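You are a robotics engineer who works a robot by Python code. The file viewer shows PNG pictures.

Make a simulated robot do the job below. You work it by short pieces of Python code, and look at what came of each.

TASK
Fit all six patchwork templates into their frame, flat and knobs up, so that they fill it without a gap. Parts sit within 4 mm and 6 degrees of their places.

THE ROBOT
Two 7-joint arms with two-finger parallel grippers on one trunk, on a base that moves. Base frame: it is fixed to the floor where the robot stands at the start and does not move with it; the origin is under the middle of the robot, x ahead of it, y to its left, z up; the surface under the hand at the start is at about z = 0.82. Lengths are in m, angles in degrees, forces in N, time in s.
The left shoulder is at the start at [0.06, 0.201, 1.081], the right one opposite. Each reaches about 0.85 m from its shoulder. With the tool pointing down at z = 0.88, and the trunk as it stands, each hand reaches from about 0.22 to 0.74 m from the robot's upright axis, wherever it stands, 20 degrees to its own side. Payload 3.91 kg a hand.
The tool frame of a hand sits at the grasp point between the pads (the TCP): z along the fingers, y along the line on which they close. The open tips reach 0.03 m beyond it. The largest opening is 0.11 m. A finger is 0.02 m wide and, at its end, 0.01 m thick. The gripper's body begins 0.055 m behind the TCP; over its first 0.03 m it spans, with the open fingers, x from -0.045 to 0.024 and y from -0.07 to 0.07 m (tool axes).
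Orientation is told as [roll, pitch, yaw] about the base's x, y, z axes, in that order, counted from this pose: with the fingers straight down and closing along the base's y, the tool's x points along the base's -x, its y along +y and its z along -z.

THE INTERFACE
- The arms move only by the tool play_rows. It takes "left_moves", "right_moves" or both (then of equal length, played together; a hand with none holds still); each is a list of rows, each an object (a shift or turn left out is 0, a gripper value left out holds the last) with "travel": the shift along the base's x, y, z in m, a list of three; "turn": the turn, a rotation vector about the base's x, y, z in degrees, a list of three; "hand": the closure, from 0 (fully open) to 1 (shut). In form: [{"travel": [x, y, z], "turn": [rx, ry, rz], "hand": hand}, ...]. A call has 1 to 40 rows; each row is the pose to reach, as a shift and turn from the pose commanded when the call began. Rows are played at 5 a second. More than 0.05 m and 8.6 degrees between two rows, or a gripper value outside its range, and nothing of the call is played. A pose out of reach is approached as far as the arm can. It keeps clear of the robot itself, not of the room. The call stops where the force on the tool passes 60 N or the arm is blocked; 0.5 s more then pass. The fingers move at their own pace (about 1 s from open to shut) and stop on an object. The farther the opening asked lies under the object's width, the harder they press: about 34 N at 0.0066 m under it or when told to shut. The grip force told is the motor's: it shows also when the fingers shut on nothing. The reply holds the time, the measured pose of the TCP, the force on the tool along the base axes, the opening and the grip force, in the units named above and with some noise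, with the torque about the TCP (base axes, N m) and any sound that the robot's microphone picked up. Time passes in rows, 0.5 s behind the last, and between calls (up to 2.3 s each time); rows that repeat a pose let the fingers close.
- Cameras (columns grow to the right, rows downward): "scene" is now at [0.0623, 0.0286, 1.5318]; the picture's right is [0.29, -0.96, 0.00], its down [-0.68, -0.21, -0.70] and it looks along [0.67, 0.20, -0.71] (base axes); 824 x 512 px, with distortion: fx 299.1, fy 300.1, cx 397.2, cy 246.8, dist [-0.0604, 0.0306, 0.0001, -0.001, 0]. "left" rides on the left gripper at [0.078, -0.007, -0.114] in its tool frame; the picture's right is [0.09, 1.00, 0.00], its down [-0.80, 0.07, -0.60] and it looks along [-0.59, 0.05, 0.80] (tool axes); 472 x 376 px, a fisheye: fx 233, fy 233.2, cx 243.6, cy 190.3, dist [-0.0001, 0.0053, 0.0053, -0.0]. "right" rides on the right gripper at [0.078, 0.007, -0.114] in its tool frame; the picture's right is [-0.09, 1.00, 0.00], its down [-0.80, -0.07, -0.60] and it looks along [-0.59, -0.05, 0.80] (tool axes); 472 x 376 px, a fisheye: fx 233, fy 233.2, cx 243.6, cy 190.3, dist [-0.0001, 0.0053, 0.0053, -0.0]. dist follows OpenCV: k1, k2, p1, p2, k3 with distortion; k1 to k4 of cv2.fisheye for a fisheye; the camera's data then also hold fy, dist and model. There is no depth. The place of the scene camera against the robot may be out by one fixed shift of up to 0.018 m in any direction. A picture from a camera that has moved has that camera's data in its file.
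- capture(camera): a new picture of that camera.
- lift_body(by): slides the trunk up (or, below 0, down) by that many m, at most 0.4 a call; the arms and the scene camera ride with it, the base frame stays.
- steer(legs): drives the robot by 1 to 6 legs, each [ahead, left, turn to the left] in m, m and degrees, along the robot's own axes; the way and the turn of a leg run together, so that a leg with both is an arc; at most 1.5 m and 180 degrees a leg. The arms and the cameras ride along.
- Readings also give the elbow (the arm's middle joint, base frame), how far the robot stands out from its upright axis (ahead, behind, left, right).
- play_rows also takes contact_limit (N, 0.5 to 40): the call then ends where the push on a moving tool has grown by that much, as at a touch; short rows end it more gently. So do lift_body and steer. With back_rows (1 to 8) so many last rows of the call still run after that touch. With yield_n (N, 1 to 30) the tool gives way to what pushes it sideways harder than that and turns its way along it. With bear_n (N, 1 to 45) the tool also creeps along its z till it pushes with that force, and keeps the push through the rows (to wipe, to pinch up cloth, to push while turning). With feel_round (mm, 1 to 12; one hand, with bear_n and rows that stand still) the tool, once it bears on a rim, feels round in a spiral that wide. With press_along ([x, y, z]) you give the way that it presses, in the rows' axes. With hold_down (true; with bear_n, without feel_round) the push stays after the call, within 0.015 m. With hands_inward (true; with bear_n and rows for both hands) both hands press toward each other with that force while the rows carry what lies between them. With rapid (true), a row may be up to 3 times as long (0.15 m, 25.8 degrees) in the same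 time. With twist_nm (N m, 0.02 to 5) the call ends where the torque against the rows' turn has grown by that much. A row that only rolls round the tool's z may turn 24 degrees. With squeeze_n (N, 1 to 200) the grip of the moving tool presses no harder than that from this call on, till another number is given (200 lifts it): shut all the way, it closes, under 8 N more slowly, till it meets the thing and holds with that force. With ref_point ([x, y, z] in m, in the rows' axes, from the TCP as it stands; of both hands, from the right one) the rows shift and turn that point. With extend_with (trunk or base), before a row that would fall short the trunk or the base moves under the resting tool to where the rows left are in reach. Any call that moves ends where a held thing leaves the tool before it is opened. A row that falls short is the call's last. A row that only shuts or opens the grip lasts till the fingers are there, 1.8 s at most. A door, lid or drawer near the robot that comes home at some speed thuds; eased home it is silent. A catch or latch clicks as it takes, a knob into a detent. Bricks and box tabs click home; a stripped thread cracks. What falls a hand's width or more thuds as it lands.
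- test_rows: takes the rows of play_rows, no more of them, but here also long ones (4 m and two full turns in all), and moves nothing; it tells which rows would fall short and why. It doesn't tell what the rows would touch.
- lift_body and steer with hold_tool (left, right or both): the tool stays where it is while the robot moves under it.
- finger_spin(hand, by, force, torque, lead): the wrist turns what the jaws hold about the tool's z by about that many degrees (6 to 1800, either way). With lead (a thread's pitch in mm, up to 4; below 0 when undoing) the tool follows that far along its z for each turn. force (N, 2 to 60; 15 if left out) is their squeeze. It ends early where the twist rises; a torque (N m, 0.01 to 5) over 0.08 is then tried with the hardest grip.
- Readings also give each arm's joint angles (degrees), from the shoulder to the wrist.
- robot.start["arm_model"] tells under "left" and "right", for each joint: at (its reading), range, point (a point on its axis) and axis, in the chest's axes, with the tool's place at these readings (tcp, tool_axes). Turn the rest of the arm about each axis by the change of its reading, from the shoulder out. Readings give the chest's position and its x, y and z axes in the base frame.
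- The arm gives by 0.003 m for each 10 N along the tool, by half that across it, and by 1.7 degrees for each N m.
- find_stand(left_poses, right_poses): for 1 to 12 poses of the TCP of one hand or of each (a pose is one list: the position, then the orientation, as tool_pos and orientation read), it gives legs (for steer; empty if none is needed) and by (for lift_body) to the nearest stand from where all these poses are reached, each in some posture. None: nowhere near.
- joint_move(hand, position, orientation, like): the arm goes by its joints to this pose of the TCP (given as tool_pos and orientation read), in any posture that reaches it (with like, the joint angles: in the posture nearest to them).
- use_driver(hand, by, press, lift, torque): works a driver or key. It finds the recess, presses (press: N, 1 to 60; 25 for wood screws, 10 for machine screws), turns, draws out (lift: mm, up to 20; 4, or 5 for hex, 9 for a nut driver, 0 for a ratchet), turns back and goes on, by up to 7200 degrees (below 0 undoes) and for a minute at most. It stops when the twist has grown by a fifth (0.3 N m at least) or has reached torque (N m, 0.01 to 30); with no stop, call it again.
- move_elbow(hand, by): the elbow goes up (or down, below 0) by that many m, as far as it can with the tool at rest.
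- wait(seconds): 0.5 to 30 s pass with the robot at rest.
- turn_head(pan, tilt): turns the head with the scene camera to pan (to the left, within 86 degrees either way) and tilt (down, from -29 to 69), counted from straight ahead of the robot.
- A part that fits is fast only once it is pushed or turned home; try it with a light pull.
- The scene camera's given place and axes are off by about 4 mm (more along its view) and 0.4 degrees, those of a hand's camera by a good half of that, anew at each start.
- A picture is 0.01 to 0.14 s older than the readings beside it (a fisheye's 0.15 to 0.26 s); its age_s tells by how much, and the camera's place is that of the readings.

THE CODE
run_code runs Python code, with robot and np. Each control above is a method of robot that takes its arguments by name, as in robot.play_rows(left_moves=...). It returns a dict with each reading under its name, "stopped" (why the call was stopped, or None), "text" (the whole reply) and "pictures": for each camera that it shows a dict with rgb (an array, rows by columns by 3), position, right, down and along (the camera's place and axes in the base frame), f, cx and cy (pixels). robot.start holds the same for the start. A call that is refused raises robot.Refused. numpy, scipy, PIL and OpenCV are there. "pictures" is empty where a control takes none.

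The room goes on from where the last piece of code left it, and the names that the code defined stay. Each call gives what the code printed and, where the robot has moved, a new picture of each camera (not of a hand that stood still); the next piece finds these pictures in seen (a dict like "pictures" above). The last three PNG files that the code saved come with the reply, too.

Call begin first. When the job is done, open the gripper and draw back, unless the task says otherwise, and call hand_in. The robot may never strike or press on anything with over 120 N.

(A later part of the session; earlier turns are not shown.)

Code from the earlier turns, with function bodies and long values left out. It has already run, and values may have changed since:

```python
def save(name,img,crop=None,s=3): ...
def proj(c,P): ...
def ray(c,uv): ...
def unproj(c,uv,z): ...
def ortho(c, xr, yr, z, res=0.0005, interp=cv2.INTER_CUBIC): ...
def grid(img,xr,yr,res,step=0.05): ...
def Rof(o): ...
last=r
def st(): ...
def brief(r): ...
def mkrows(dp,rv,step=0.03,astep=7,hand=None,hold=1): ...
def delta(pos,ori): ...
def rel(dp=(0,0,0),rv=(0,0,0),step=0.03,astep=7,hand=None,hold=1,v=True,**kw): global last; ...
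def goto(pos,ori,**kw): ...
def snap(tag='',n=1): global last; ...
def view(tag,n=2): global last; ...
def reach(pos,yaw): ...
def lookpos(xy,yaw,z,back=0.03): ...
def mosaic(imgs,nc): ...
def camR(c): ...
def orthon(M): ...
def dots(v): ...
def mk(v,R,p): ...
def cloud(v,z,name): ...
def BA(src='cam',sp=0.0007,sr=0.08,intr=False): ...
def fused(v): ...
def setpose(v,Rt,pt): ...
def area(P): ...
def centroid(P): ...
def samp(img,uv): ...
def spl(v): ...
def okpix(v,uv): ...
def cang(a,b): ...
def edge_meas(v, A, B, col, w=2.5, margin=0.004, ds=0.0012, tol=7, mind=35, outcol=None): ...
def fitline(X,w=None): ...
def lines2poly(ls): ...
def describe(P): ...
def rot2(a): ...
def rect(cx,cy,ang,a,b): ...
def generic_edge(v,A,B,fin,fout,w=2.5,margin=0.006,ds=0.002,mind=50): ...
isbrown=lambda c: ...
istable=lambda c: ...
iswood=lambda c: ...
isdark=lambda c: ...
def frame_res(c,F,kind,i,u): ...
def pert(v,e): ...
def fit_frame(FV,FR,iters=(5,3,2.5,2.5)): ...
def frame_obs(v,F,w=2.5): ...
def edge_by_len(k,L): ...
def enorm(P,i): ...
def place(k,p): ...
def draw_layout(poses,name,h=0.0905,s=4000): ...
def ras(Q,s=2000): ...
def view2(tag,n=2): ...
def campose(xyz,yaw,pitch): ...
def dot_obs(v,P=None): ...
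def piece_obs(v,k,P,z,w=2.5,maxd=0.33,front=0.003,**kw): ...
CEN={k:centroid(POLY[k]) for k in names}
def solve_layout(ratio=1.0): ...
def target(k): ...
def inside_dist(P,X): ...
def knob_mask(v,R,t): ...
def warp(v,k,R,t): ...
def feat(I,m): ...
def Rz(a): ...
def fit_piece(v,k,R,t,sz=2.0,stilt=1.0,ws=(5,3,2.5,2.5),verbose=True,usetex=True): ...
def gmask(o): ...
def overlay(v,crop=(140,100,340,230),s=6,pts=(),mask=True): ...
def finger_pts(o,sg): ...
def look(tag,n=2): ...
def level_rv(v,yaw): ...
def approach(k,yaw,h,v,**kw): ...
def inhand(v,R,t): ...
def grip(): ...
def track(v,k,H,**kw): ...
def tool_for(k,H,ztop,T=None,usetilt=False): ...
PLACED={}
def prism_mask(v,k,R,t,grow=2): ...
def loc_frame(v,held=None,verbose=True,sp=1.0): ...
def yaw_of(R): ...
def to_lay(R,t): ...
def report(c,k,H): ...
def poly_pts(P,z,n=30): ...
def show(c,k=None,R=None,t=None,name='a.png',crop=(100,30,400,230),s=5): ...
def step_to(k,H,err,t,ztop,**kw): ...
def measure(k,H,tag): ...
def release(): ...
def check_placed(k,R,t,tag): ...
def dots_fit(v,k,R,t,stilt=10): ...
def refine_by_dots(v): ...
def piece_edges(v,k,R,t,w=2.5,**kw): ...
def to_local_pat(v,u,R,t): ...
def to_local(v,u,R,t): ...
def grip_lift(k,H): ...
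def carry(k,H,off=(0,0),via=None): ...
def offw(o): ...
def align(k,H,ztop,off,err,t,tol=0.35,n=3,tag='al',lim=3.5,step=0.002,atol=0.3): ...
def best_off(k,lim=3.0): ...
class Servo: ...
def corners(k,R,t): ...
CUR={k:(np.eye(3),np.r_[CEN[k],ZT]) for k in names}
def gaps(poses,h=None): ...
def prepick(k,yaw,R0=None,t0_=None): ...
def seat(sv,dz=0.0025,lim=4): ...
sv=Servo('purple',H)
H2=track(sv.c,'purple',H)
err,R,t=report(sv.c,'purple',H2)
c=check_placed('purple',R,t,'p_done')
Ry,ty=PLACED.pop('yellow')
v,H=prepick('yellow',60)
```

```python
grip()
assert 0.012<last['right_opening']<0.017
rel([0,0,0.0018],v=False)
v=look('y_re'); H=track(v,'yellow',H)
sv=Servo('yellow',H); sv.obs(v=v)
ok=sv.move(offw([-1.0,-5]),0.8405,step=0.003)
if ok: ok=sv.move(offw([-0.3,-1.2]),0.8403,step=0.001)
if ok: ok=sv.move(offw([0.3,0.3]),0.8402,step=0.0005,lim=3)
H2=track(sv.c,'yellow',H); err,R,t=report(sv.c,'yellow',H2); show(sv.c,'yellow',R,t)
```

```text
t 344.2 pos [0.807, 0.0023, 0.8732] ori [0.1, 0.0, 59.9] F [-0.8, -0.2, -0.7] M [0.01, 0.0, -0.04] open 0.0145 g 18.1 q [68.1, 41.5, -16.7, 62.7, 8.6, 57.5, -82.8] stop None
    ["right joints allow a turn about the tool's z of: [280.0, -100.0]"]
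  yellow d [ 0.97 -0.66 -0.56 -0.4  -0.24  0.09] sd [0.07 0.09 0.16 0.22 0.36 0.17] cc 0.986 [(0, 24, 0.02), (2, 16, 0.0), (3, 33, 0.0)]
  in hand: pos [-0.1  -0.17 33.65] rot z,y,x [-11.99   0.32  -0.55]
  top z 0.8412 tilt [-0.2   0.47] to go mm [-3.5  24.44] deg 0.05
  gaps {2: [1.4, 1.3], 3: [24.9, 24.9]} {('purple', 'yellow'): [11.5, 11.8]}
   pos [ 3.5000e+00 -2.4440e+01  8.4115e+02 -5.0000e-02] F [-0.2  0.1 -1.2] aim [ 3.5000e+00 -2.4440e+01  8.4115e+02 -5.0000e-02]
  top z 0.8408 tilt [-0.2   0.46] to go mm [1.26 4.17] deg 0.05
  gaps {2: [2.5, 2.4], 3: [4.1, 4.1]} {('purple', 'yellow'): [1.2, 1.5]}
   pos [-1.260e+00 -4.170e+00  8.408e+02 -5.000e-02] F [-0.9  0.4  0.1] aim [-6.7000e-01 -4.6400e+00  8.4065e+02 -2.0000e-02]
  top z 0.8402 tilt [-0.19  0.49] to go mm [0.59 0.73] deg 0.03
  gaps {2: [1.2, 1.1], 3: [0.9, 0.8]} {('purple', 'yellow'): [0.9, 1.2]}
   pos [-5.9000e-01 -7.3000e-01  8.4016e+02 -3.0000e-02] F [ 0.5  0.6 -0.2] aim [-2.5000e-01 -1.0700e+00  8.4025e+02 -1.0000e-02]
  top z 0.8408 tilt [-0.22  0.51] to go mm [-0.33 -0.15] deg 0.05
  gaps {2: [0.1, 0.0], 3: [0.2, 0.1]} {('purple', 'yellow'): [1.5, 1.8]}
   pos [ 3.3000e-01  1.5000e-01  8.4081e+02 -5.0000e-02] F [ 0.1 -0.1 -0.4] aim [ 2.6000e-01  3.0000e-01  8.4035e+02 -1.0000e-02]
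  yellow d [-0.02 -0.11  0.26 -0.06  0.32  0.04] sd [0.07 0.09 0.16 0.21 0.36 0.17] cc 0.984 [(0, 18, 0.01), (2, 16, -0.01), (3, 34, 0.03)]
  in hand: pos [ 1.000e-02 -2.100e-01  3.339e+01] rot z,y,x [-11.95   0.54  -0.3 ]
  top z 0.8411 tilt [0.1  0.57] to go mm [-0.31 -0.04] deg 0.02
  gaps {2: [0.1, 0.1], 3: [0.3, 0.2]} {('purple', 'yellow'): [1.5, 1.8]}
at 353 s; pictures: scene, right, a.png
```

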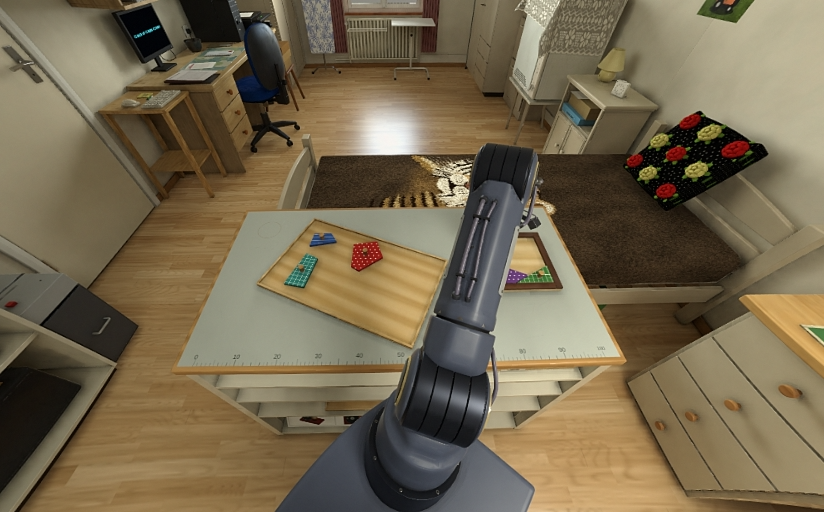

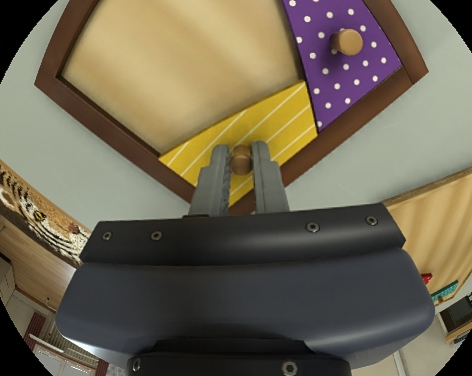

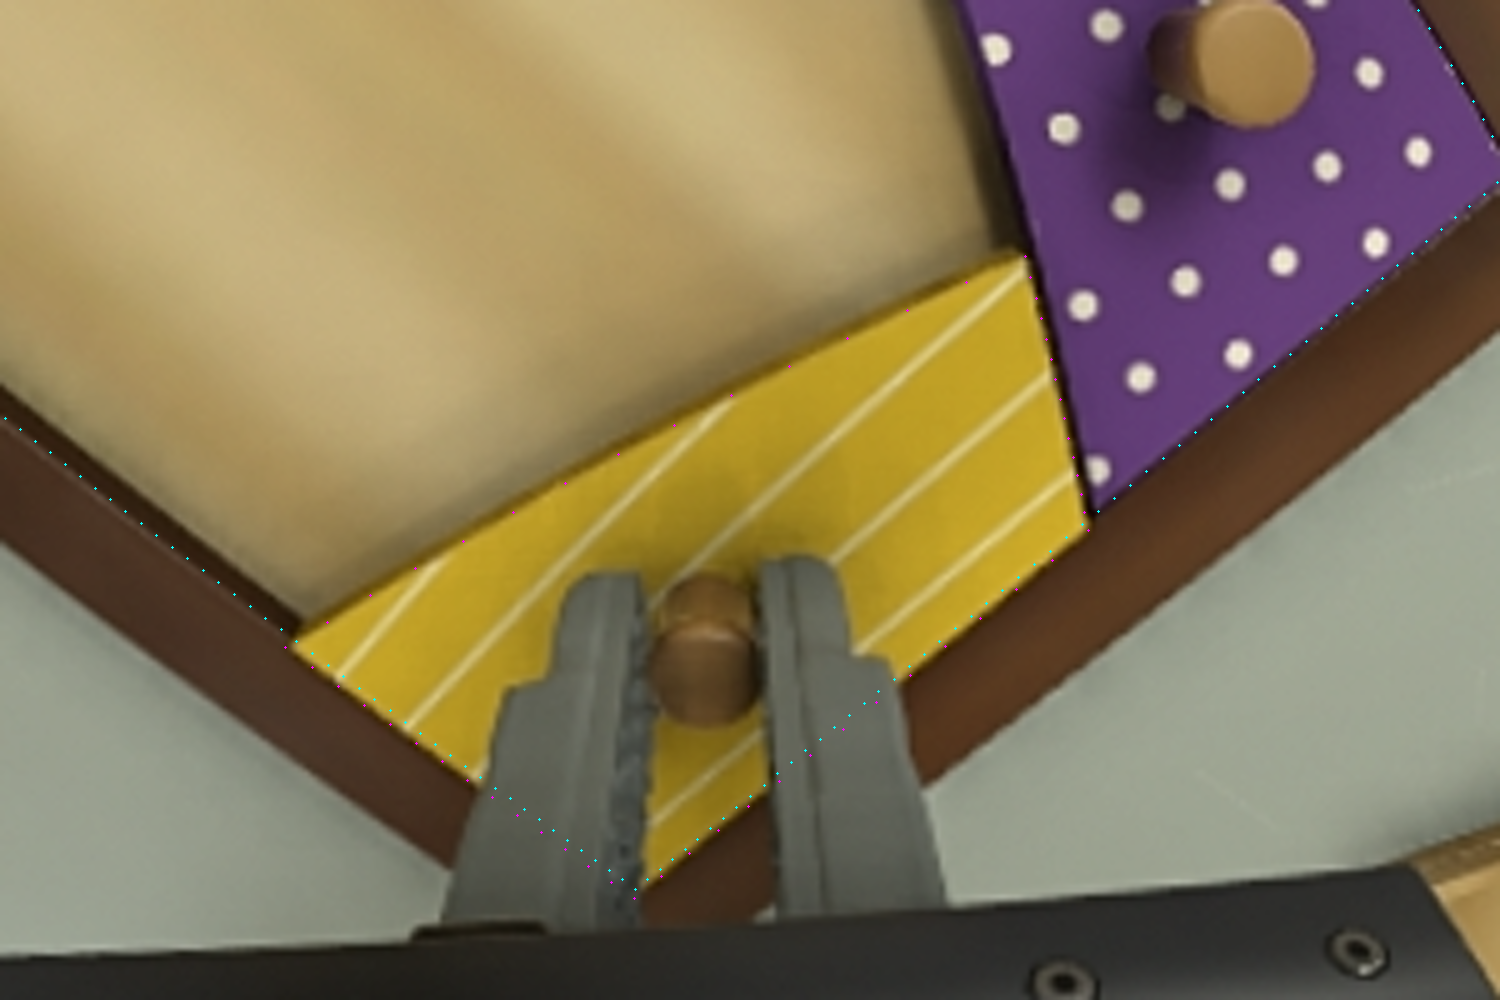

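```python
seat(sv,0.0032)
print(sv.t[2])
if sv.t[2]<0.8395:
    rel([0,0,0.0005],v=False)
    release()
    c=check_placed('yellow',sv.R,sv.t,'y_done2'); show(c,'yellow',*PLACED['yellow'])
```

```text
top z 0.8391 tilt [-0.22  0.48] to go mm [-0.31 -0.11] deg 0.05
  gaps {2: [0.2, 0.0], 3: [0.2, 0.2]} {('purple', 'yellow'): [1.5, 1.8]}
   pos [ 3.1000e-01  1.1000e-01  8.3914e+02 -5.0000e-02] F [-0.1  0.3  1.9] aim [ 2.6000e-01  3.0000e-01  8.4035e+02 -1.0000e-02]
0.8391387041474068
t 361.7 pos [0.8047, 0.0278, 0.9266] ori [0.2, -0.1, 59.9] F [0.3, 0.3, 0.4] M [-0.03, 0.01, 0.01] open 0.0369 g 0.1 q [63.9, 34.8, -17.6, 65.2, 6.3, 61.7, -79.3] stop None
    ["right joints allow a turn about the tool's z of: [280.0, -100.0]"]
  cam corr [ 0.08 -0.02  0.72 -0.01 -0.08 -0.09] sd [0.19 0.13 0.07] [('o', 0, 87, -0.03), ('o', 1, 29, 0.03), ('o', 2, 35, -0.05), ('o', 3, 79, 0.04), ('f', 3, 19, -0.02)]
  yellow d [-0.04 -0.07  0.93 -0.44 -0.39 -0.07] sd [0.07 0.09 0.21 0.19 0.33 0.11] cc 0.982 [(0, 10, 0.01), (2, 19, 0.05), (3, 61, -0.02)]
  z 0.8395 tilt [-0.39  0.44]
  yellow d [ 0.08 -0.06  1.04 -0.04 -0.02  0.11] sd [0.06 0.07 0.16 0.07 0.05 0.06] cc 0.980 [(0, 15, 0.1), (2, 19, 0.08), (3, 60, -0.09)]
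  off target mm [ 0.34 -0.03] deg -0.01
  gaps {2: [0.1, 0.1], 3: [0.3, 0.3]} {('purple', 'yellow'): [1.6, 1.9]}
at 363 s; pictures: scene, right, a.png
```

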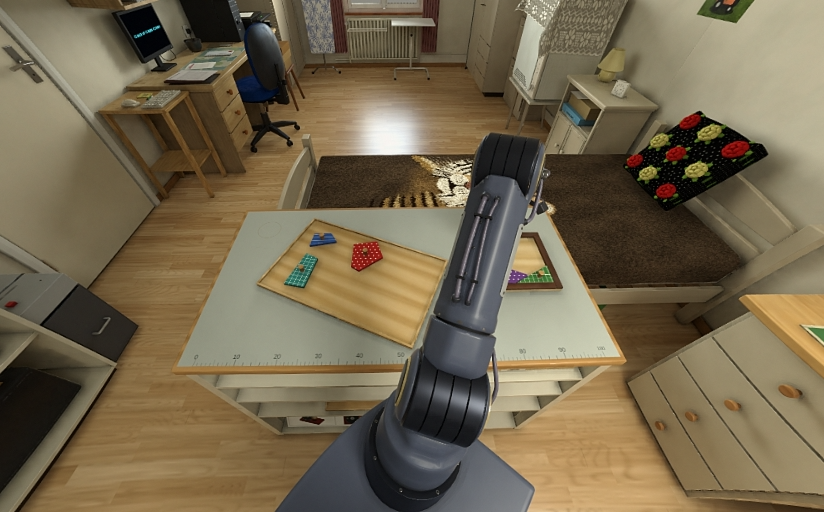

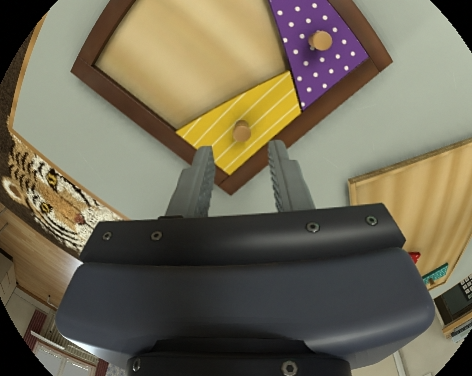

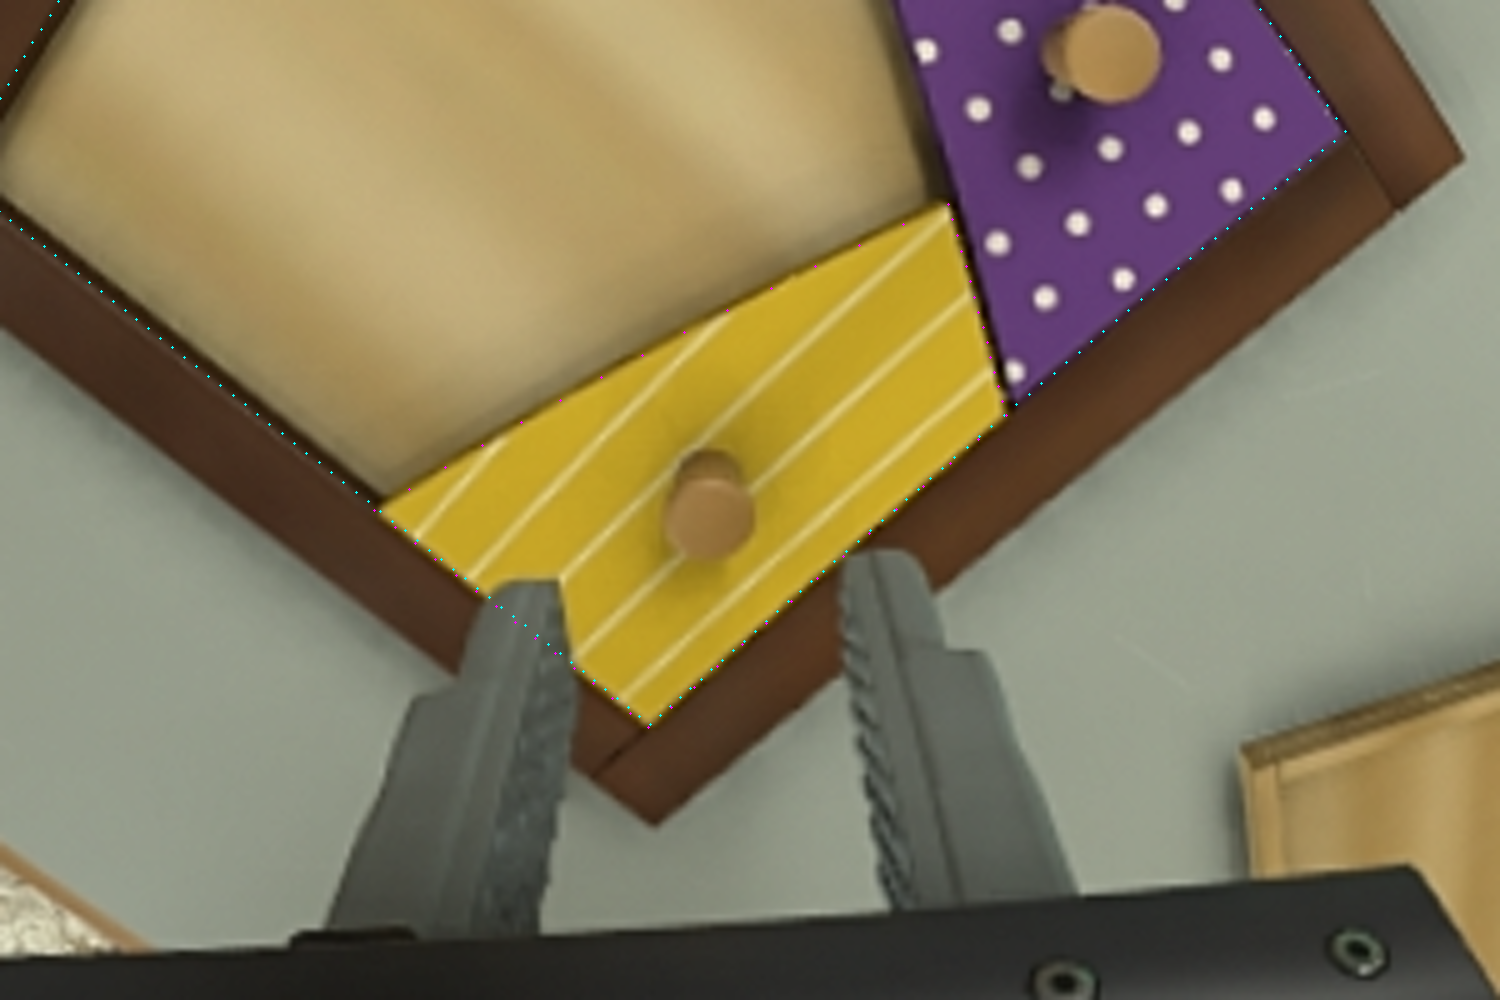

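```python
goto([0.70,0.28,0.95],-30,astep=8,v=False)
print(reach(np.r_[CEN['teal'],0.868],-115))
v,H=prepick('teal',-115)
assert np.abs(H[1][:2]).max()<0.002
H=grip_lift('teal',H)
off=best_off('teal',14)
p,o=tool_for('teal',H,0.8405); print(reach(p,o))
c,err,R,t=carry('teal',H,off)
```

```text
every row is in reach
  teal d [-0.44  0.22 -1.05 -0.02 -0.05  0.08] sd [0.05 0.07 0.12 0.09 0.11 0.08] cc 0.995 [(0, 18, -0.02), (1, 44, -0.0), (2, 15, 0.06)]
  teal d [-0.55  0.45 -0.36 -0.03 -0.05  0.07] sd [0.05 0.07 0.11 0.09 0.11 0.09] cc 0.992 [(0, 13, -0.02), (1, 38, 0.01), (2, 14, 0.03)]
t 375.6 pos [0.6284, 0.5789, 0.869] ori [0.1, -0.2, -114.8] F [-0.2, 0.2, -0.1] M [0.0, 0.03, 0.01] open 0.0419 g 0.0 q [-16.1, 64.9, -52.7, 70.2, 32.0, 57.1, 145.4] stop None
    ["right joints allow a turn about the tool's z of: [40.0, -360.0]"]
  teal d [-0.92  0.56 -0.15 -0.05 -0.04  0.06] sd [0.05 0.08 0.1  0.1  0.1  0.09] cc 0.988 [(0, 12, -0.02), (1, 38, 0.02), (2, 16, 0.03)]
  in hand: pos [ 0.36 -0.17 34.16] rot z,y,x [1.1486e+02 1.1000e-01 1.0000e-02]
t 380.7 pos [0.6283, 0.5789, 0.8689] ori [0.1, 0.0, -114.7] F [-0.5, -1.1, 1.5] M [0.04, 0.01, 0.01] open 0.0146 g 18.3 q [-16.2, 64.8, -52.7, 70.3, 32.0, 56.9, 145.3] stop None
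    ["right joints allow a turn about the tool's z of: [40.0, -360.0]"]
t 382.8 pos [0.6283, 0.577, 0.9371] ori [0.2, 0.0, -114.7] F [0.3, -0.1, -0.7] M [0.03, -0.01, -0.05] open 0.0146 g 18.1 q [-20.0, 58.8, -55.8, 69.5, 28.7, 64.0, 147.2] stop None
    ["right joints allow a turn about the tool's z of: [30.0, -360.0]"]
  teal d [-0.31 -0.42  0.03 -0.16 -0.15  0.13] sd [0.06 0.09 0.11 0.2  0.2  0.11] cc 0.990 [(0, 24, -0.01), (1, 24, 0.02), (2, 17, 0.01)]
  in hand: pos [-0.15 -0.28 34.13] rot z,y,x [1.1499e+02 3.0000e-02 2.2000e-01]
best offset [-14.26   0.13] min gap 2.90
every row is in reach
t 391.5 pos [0.8289, -0.066, 0.8948] ori [-0.1, -0.1, -12.2] F [-0.3, -0.3, -0.6] M [0.01, 0.02, -0.03] open 0.0146 g 18.3 q [72.3, 47.9, -26.7, 46.1, 20.0, 69.1, -19.6] stop None
    ["right joints allow a turn about the tool's z of: [200.0, -160.0]"]
  teal d [-0.16  0.01  0.37 -0.11 -0.41 -0.1 ] sd [0.09 0.06 0.11 0.18 0.2  0.11] cc 0.990 [(0, 24, 0.02), (1, 24, 0.04), (2, 15, -0.01)]
  in hand: pos [ 1.000e-02 -3.000e-01  3.376e+01] rot z,y,x [114.89  -0.4    0.19]
  cam corr [-0.38  0.46 -0.23 -0.   -0.01 -0.02] sd [0.14 0.13 0.08] [('o', 0, 56, -0.01), ('o', 2, 76, 0.01), ('o', 3, 59, 0.01)]
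  top z 0.8607 tilt [-0.12 -0.18] to go mm [13.55  0.71] deg -0.17
  gaps {1: [13.7, 13.9], 0: [1.8, 2.1]} {('yellow', 'teal'): [3.8, 3.8]}
at 392 s; pictures: scene, right, a.png
```

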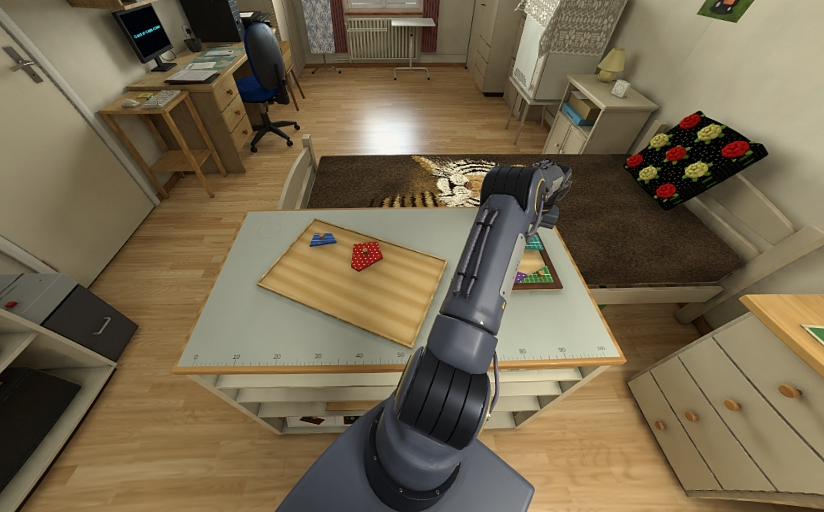

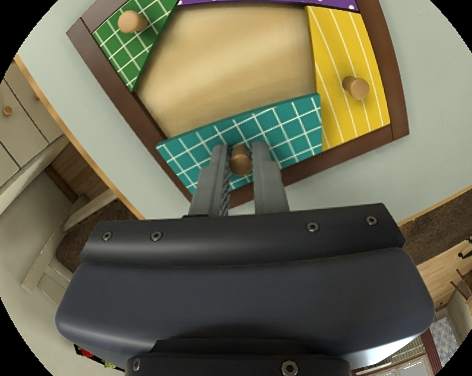

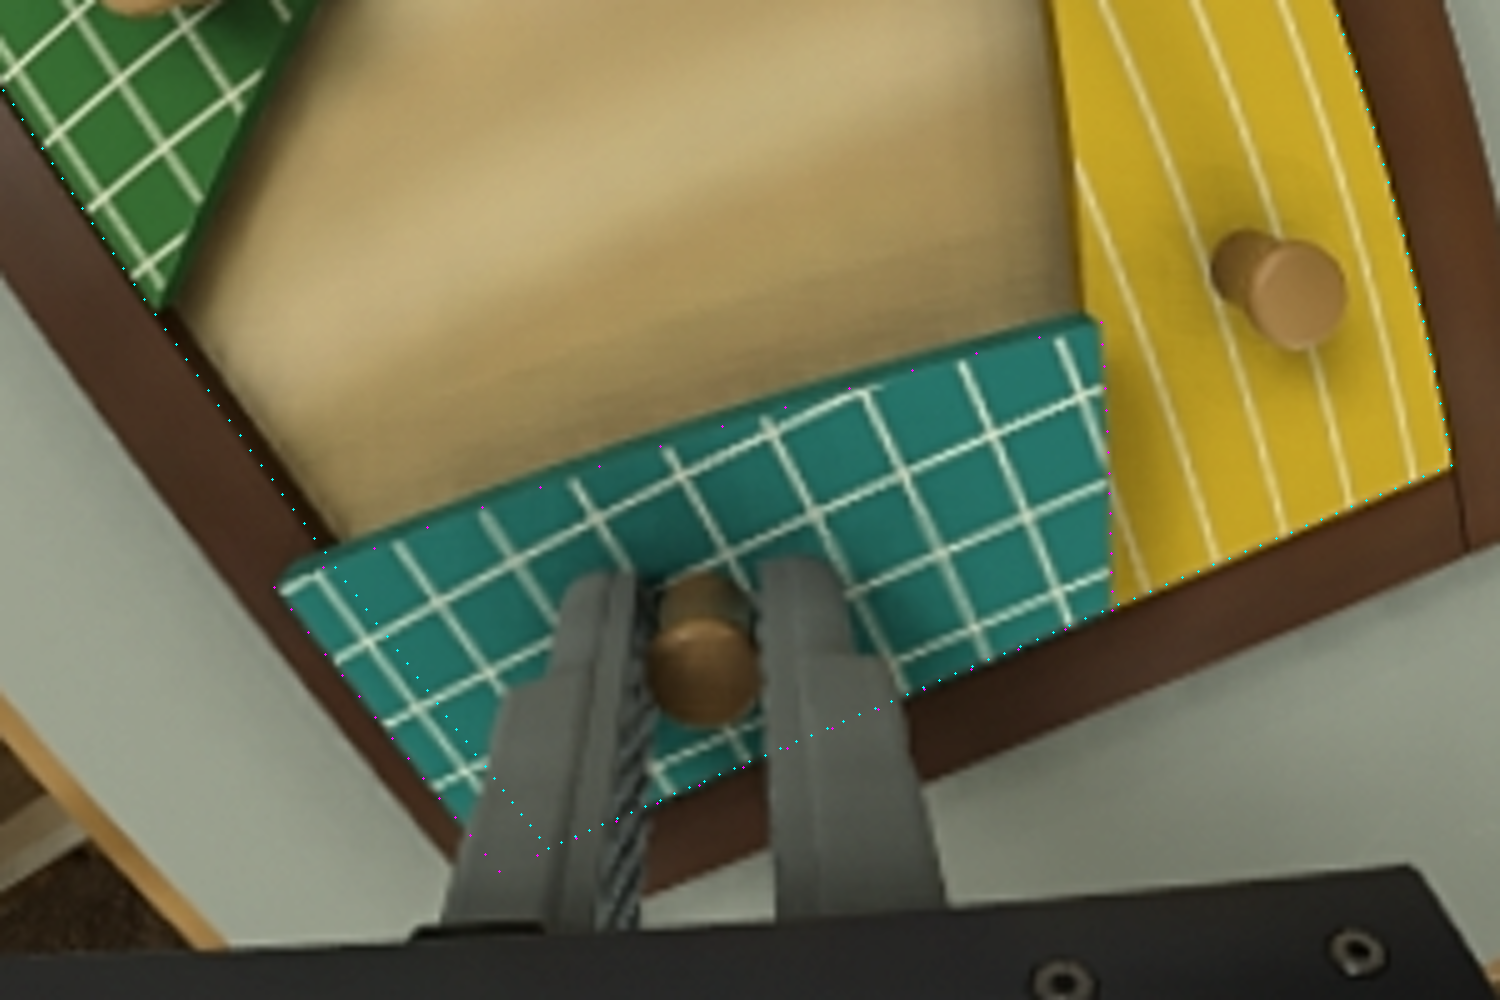

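```python
sv=Servo('teal',H); sv.obs()
ok=sv.move(off,0.850,step=0.004)
if ok: ok=sv.move(off,0.8406,step=0.002)
if ok: ok=sv.move(offw([-2,0.7]),0.8404,step=0.0015)
H2=track(sv.c,'teal',H); err,R,t=report(sv.c,'teal',H2); corners('teal',R,t); show(sv.c,'teal',R,t)
```

```text
top z 0.8607 tilt [-0.12 -0.18] to go mm [13.53  0.72] deg -0.17
  gaps {1: [13.6, 13.9], 0: [1.8, 2.1]} {('yellow', 'teal'): [3.8, 3.8]}
   pos [-1.3530e+01 -7.2000e-01  8.6071e+02  1.7000e-01] F [ 0.6  0.3 -0.2] aim [-1.3530e+01 -7.2000e-01  8.6071e+02  1.7000e-01]
  top z 0.8494 tilt [-0.11 -0.18] to go mm [13.87  0.55] deg -0.19
  gaps {1: [13.9, 14.2], 0: [2.1, 2.3]} {('yellow', 'teal'): [3.6, 3.6]}
   pos [-1.3870e+01 -5.5000e-01  8.4936e+02  1.9000e-01] F [-0.4 -0.1 -0.2] aim [-1.4070e+01 -2.1000e-01  8.4968e+02  1.0000e-01]
  top z 0.8403 tilt [-0.15 -0.15] to go mm [14.17  0.19] deg -0.19
  gaps {1: [14.1, 14.4], 0: [2.5, 2.7]} {('yellow', 'teal'): [3.3, 3.3]}
   pos [-1.4170e+01 -1.9000e-01  8.4025e+02  1.9000e-01] F [ 0.1 -0.4 -0.6] aim [-1.4230e+01  2.0000e-02  8.4048e+02  6.0000e-02]
  top z 0.8399 tilt [-0.08 -0.18] to go mm [2.29 0.04] deg 0.27
  gaps {1: [2.9, 2.3], 0: [0.7, 0.5]} {('yellow', 'teal'): [1.9, 1.5]}
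   pos [-2.2900e+00 -4.0000e-02  8.3988e+02 -2.7000e-01] F [ 0.6  0.4 -0.7] aim [-2.1400e+00  2.4000e-01  8.4027e+02 -7.0000e-02]
  teal d [-0.21  0.08  0.42  0.01 -0.29 -0.05] sd [0.09 0.06 0.11 0.18 0.2  0.11] cc 0.990 [(0, 23, 0.01), (1, 13, 0.0), (2, 5, 0.04)]
  in hand: pos [ 0.07 -0.24 33.71] rot z,y,x [114.94  -0.25   0.29]
  top z 0.8403 tilt [-0.36 -0.19] to go mm [ 2.5  -0.04] deg 0.32
  gaps {1: [3.1, 2.4], 0: [0.9, 0.6]} {('yellow', 'teal'): [1.8, 1.4]}
    [[26.0, -89.2, 839.3], [87.0, -89.5, 839.7], [87.7, 17.6, 839.9], [46.2, 30.8, 839.7]]
    [[26.0, -89.2, 831.9], [87.1, -89.4, 832.4], [87.7, 17.6, 832.6], [46.3, 30.8, 832.3]]
at 402 s; pictures: scene, right, a.png
```

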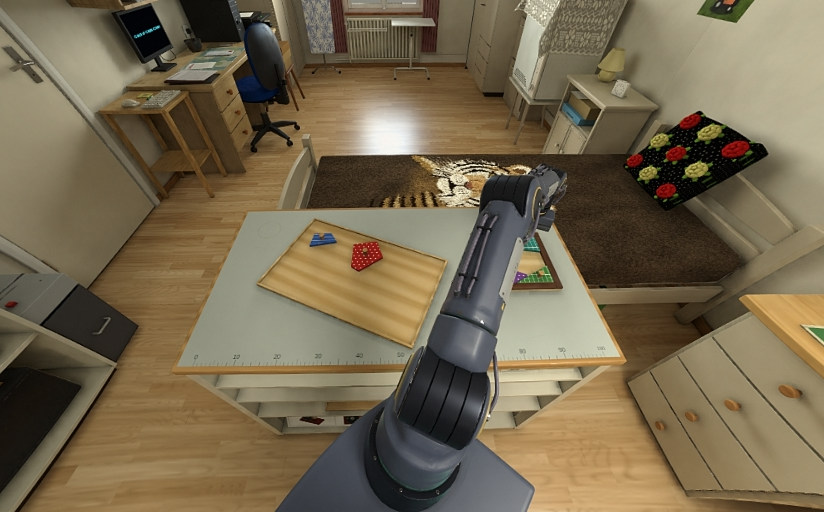

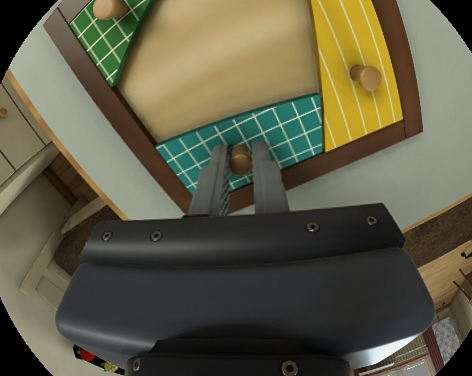

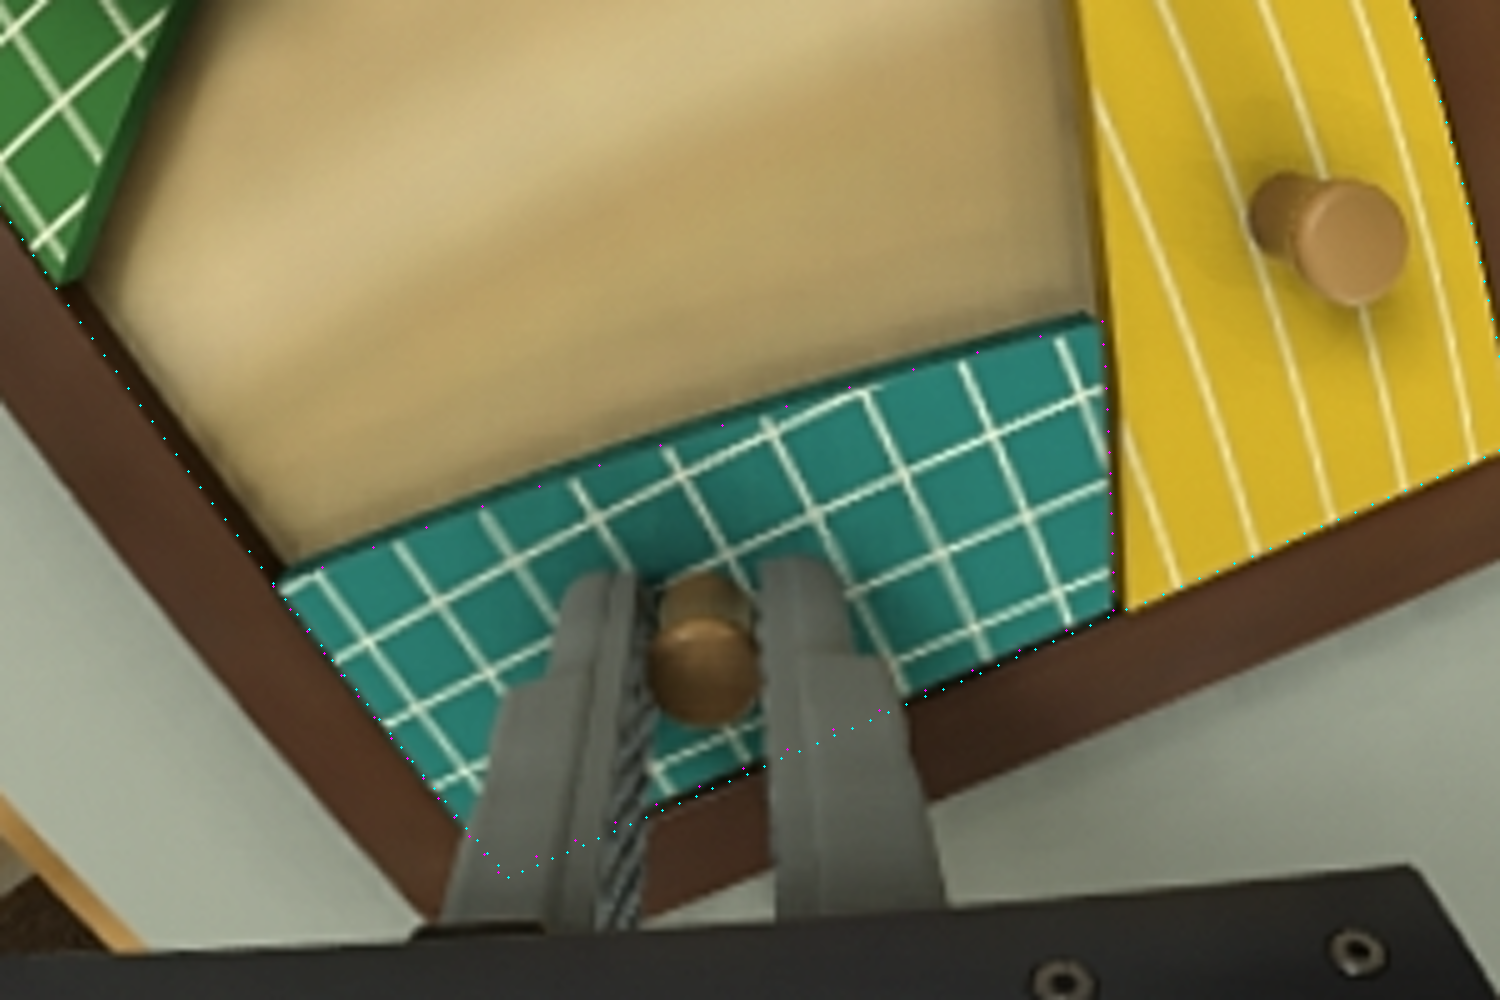

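```python
ok=sv.move(offw([0.6,0.0]),0.8402,step=0.0006,lim=3)
seat(sv,0.003)
H2=track(sv.c,'teal',H); err,R,t=report(sv.c,'teal',H2); corners('teal',R,t); show(sv.c,'teal',R,t)
```

```text
top z 0.8390 tilt [-0.07 -0.14] to go mm [-0.02 -0.14] deg 0.30
  gaps {1: [0.6, -0.1], 0: [0.5, 0.3]} {('yellow', 'teal'): [1.4, 1.0]}
   pos [ 2.0000e-02  1.4000e-01  8.3898e+02 -3.0000e-01] F [ 0.3  0.7 -0.3] aim [ 4.9000e-01 -2.0000e-02  8.3975e+02 -5.0000e-02]
  top z 0.8382 tilt [-0.09 -0.14] to go mm [-0.42  0.09] deg 0.28
  gaps {1: [0.2, -0.4], 0: [0.2, -0.0]} {('yellow', 'teal'): [1.6, 1.2]}
   pos [ 4.2000e-01 -9.0000e-02  8.3817e+02 -2.8000e-01] F [ 0.6 -1.   2. ] aim [ 4.9000e-01 -2.0000e-02  8.3975e+02 -5.0000e-02]
  teal d [-0.26  0.11  0.51  0.28 -0.26  0.01] sd [0.08 0.06 0.11 0.18 0.22 0.11] cc 0.988 [(0, 13, -0.01), (1, 21, 0.01), (2, 7, 0.03)]
  in hand: pos [ 0.13 -0.22 33.61] rot z,y,x [115.    -0.16   0.55]
  top z 0.8387 tilt [-0.34 -0.42] to go mm [-0.16 -0.02] deg 0.27
  gaps {1: [0.4, -0.1], 0: [0.4, 0.2]} {('yellow', 'teal'): [1.5, 1.2]}
    [[28.7, -89.7, 837.5], [89.7, -89.9, 837.9], [90.2, 17.1, 838.6], [48.8, 30.2, 838.3]]
    [[28.7, -89.7, 830.1], [89.7, -89.9, 830.5], [90.3, 17.2, 831.2], [48.9, 30.3, 831.0]]
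at 407 s; pictures: scene, a.png
```

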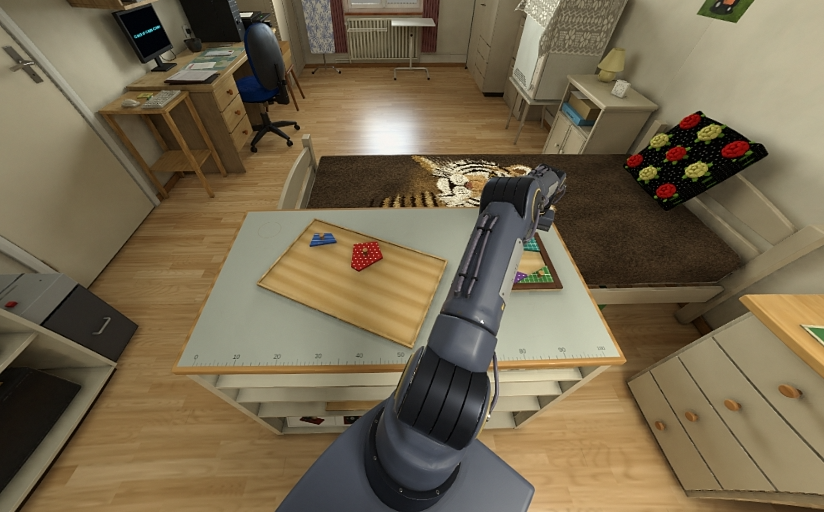

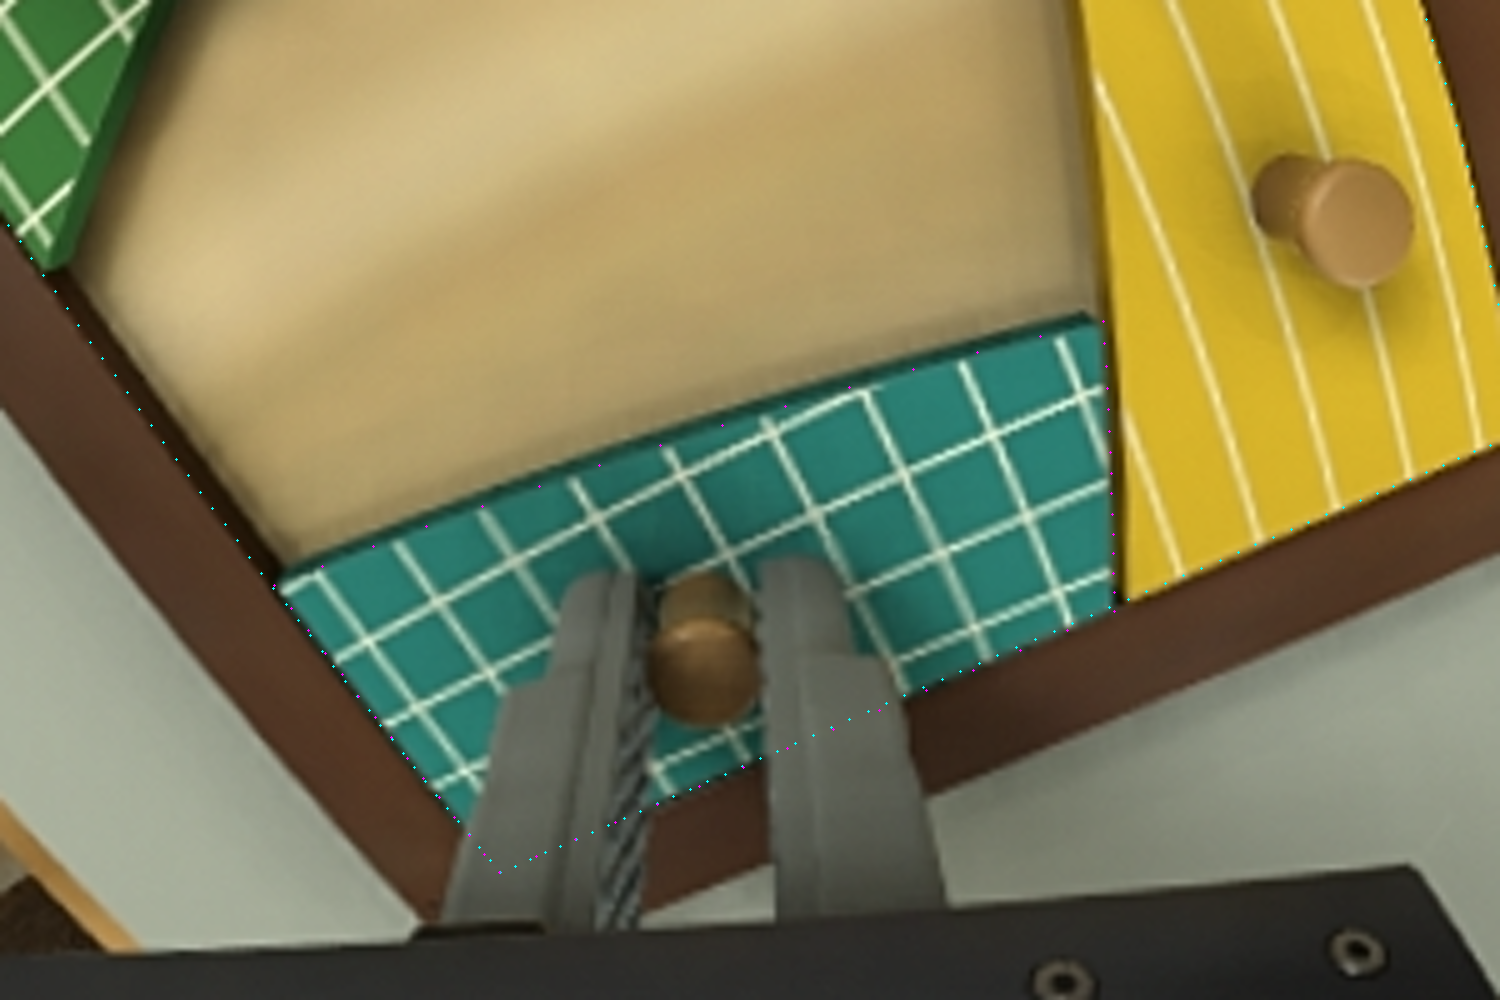

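```python
rel([0,0,0.0005],v=False)
release()
c=check_placed('teal',R,t,'t_done'); show(c,'teal',*PLACED['teal'],name='b.png')
goto([0.72,0.25,0.95],0,astep=8,v=False)
v,H=prepick('blue',11)
assert np.abs(H[1][:2]).max()<0.002
H=grip_lift('blue',H)
off=best_off('blue',8)
c,err,R,t=carry('blue',H,off,via=-35)
```

```text
t 411.9 pos [0.844, -0.065, 0.9268] ori [0.0, 0.1, -12.7] F [0.1, 0.3, 0.3] M [0.02, 0.0, -0.01] open 0.0377 g 0.0 q [72.9, 48.6, -26.6, 38.0, 19.4, 76.2, -17.0] stop None
    ["right joints allow a turn about the tool's z of: [200.0, -160.0]"]
  cam corr [-0.29  0.42 -0.19 -0.01 -0.01 -0.04] sd [0.15 0.14 0.1 ] [('o', 0, 49, 0.01), ('o', 2, 68, -0.04), ('f', 2, 9, 0.05), ('o', 3, 81, -0.02)]
  teal d [-1.09  0.65 -0.49  0.08 -0.02 -0.24] sd [0.12 0.07 0.3  0.33 0.31 0.14] cc 0.993 [(1, 10, -0.0)]
  z 0.8381 tilt [-0.02 -0.08]
  teal d [-0.1   0.03 -0.22  0.    0.   -0.02] sd [0.1  0.06 0.22 0.05 0.05 0.06] cc 0.993 [(1, 11, -0.01)]
  off target mm [-1.03  0.7 ] deg -0.53
  gaps {1: [1.7, 0.7], 0: [1.4, 0.9]} {('yellow', 'teal'): [1.0, 0.5]}
  blue d [-0.14  0.48 -0.25 -0.   -0.    0.14] sd [0.12 0.06 0.22 0.1  0.09 0.12] cc 0.972 [(1, 8, 0.0), (2, 31, -0.01), (3, 18, -0.0)]
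  blue d [ 0.5  -0.2  -0.28 -0.02  0.08 -0.01] sd [0.12 0.08 0.19 0.1  0.12 0.14] cc 0.976 [(1, 6, 0.01), (2, 24, -0.06), (3, 12, 0.01)]
t 425.0 pos [0.7621, 0.5624, 0.867] ori [0.3, 0.1, 11.0] F [-0.7, 0.6, -0.4] M [0.02, 0.02, 0.0] open 0.0415 g 0.0 q [13.0, 67.0, -23.3, 37.2, 3.2, 69.9, 26.4] stop None
    ["right joints allow a turn about the tool's z of: [150.0, -210.0]"]
  blue d [-0.66  1.22 -0.67 -0.01  0.04 -0.07] sd [0.13 0.09 0.2  0.1  0.1  0.15] cc 0.971 [(1, 5, 0.02), (2, 22, -0.04), (3, 12, 0.02)]
  in hand: pos [-0.17  0.79 33.34] rot z,y,x [-11.08  -0.08  -0.28]
t 430.2 pos [0.762, 0.561, 0.8682] ori [-0.1, -0.2, 11.0] F [-0.3, 0.3, -0.8] M [0.0, 0.0, -0.03] open 0.0146 g 18.0 q [12.8, 67.0, -23.5, 37.3, 3.0, 69.8, 26.6] stop None
    ["right joints allow a turn about the tool's z of: [150.0, -210.0]"]
t 432.3 pos [0.7617, 0.5623, 0.9346] ori [-0.1, -0.3, 10.9] F [0.2, -0.2, -0.9] M [-0.01, -0.04, 0.0] open 0.0146 g 18.2 q [10.8, 62.0, -23.8, 35.3, 2.3, 77.1, 27.0] stop None
    ["right joints allow a turn about the tool's z of: [150.0, -210.0]"]
  blue d [ 0.52 -1.07 -0.7  -0.06 -0.39 -0.07] sd [0.18 0.15 0.32 0.68 0.77 0.3 ] cc 0.986 [(1, 13, -0.01), (3, 20, -0.0)]
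  in hand: pos [-0.48 -0.36 34.04] rot z,y,x [-11.15  -0.45  -0.41]
best offset [-3.35  7.52] min gap 3.18
t 441.6 pos [0.7771, -0.0997, 0.8926] ori [-0.3, 0.0, -79.3] F [-0.2, 0.5, -0.4] M [-0.01, 0.01, 0.02] open 0.0146 g 17.2 q [69.7, 44.8, -39.0, 57.9, 30.9, 65.6, 35.4] stop None
    ["right joints allow a turn about the tool's z of: [150.0, -230.0]"]
  blue d [-0.08  0.09  0.22 -0.04  0.28 -0.13] sd [0.15 0.2  0.4  0.92 0.87 0.41] cc 0.983 [(1, 6, -0.01), (3, 5, -0.02)]
  in hand: pos [-0.37 -0.42 33.82] rot z,y,x [-11.27  -0.44  -0.69]
  cam corr [-0.32  0.63  0.12  0.12  0.03 -0.06] sd [0.15 0.31 0.18] [('o', 1, 29, -0.0), ('o', 2, 43, 0.03), ('o', 3, 79, 0.03)]
  top z 0.8590 tilt [0.57 0.42] to go mm [ 5.68 -6.15] deg -0.19
  gaps {2: [7.2, 7.2]} {('teal', 'blue'): [5.5, 6.1], ('green', 'blue'): [0.4, 0.7]}
at 443 s; pictures: scene, right, b.png, a.png
```

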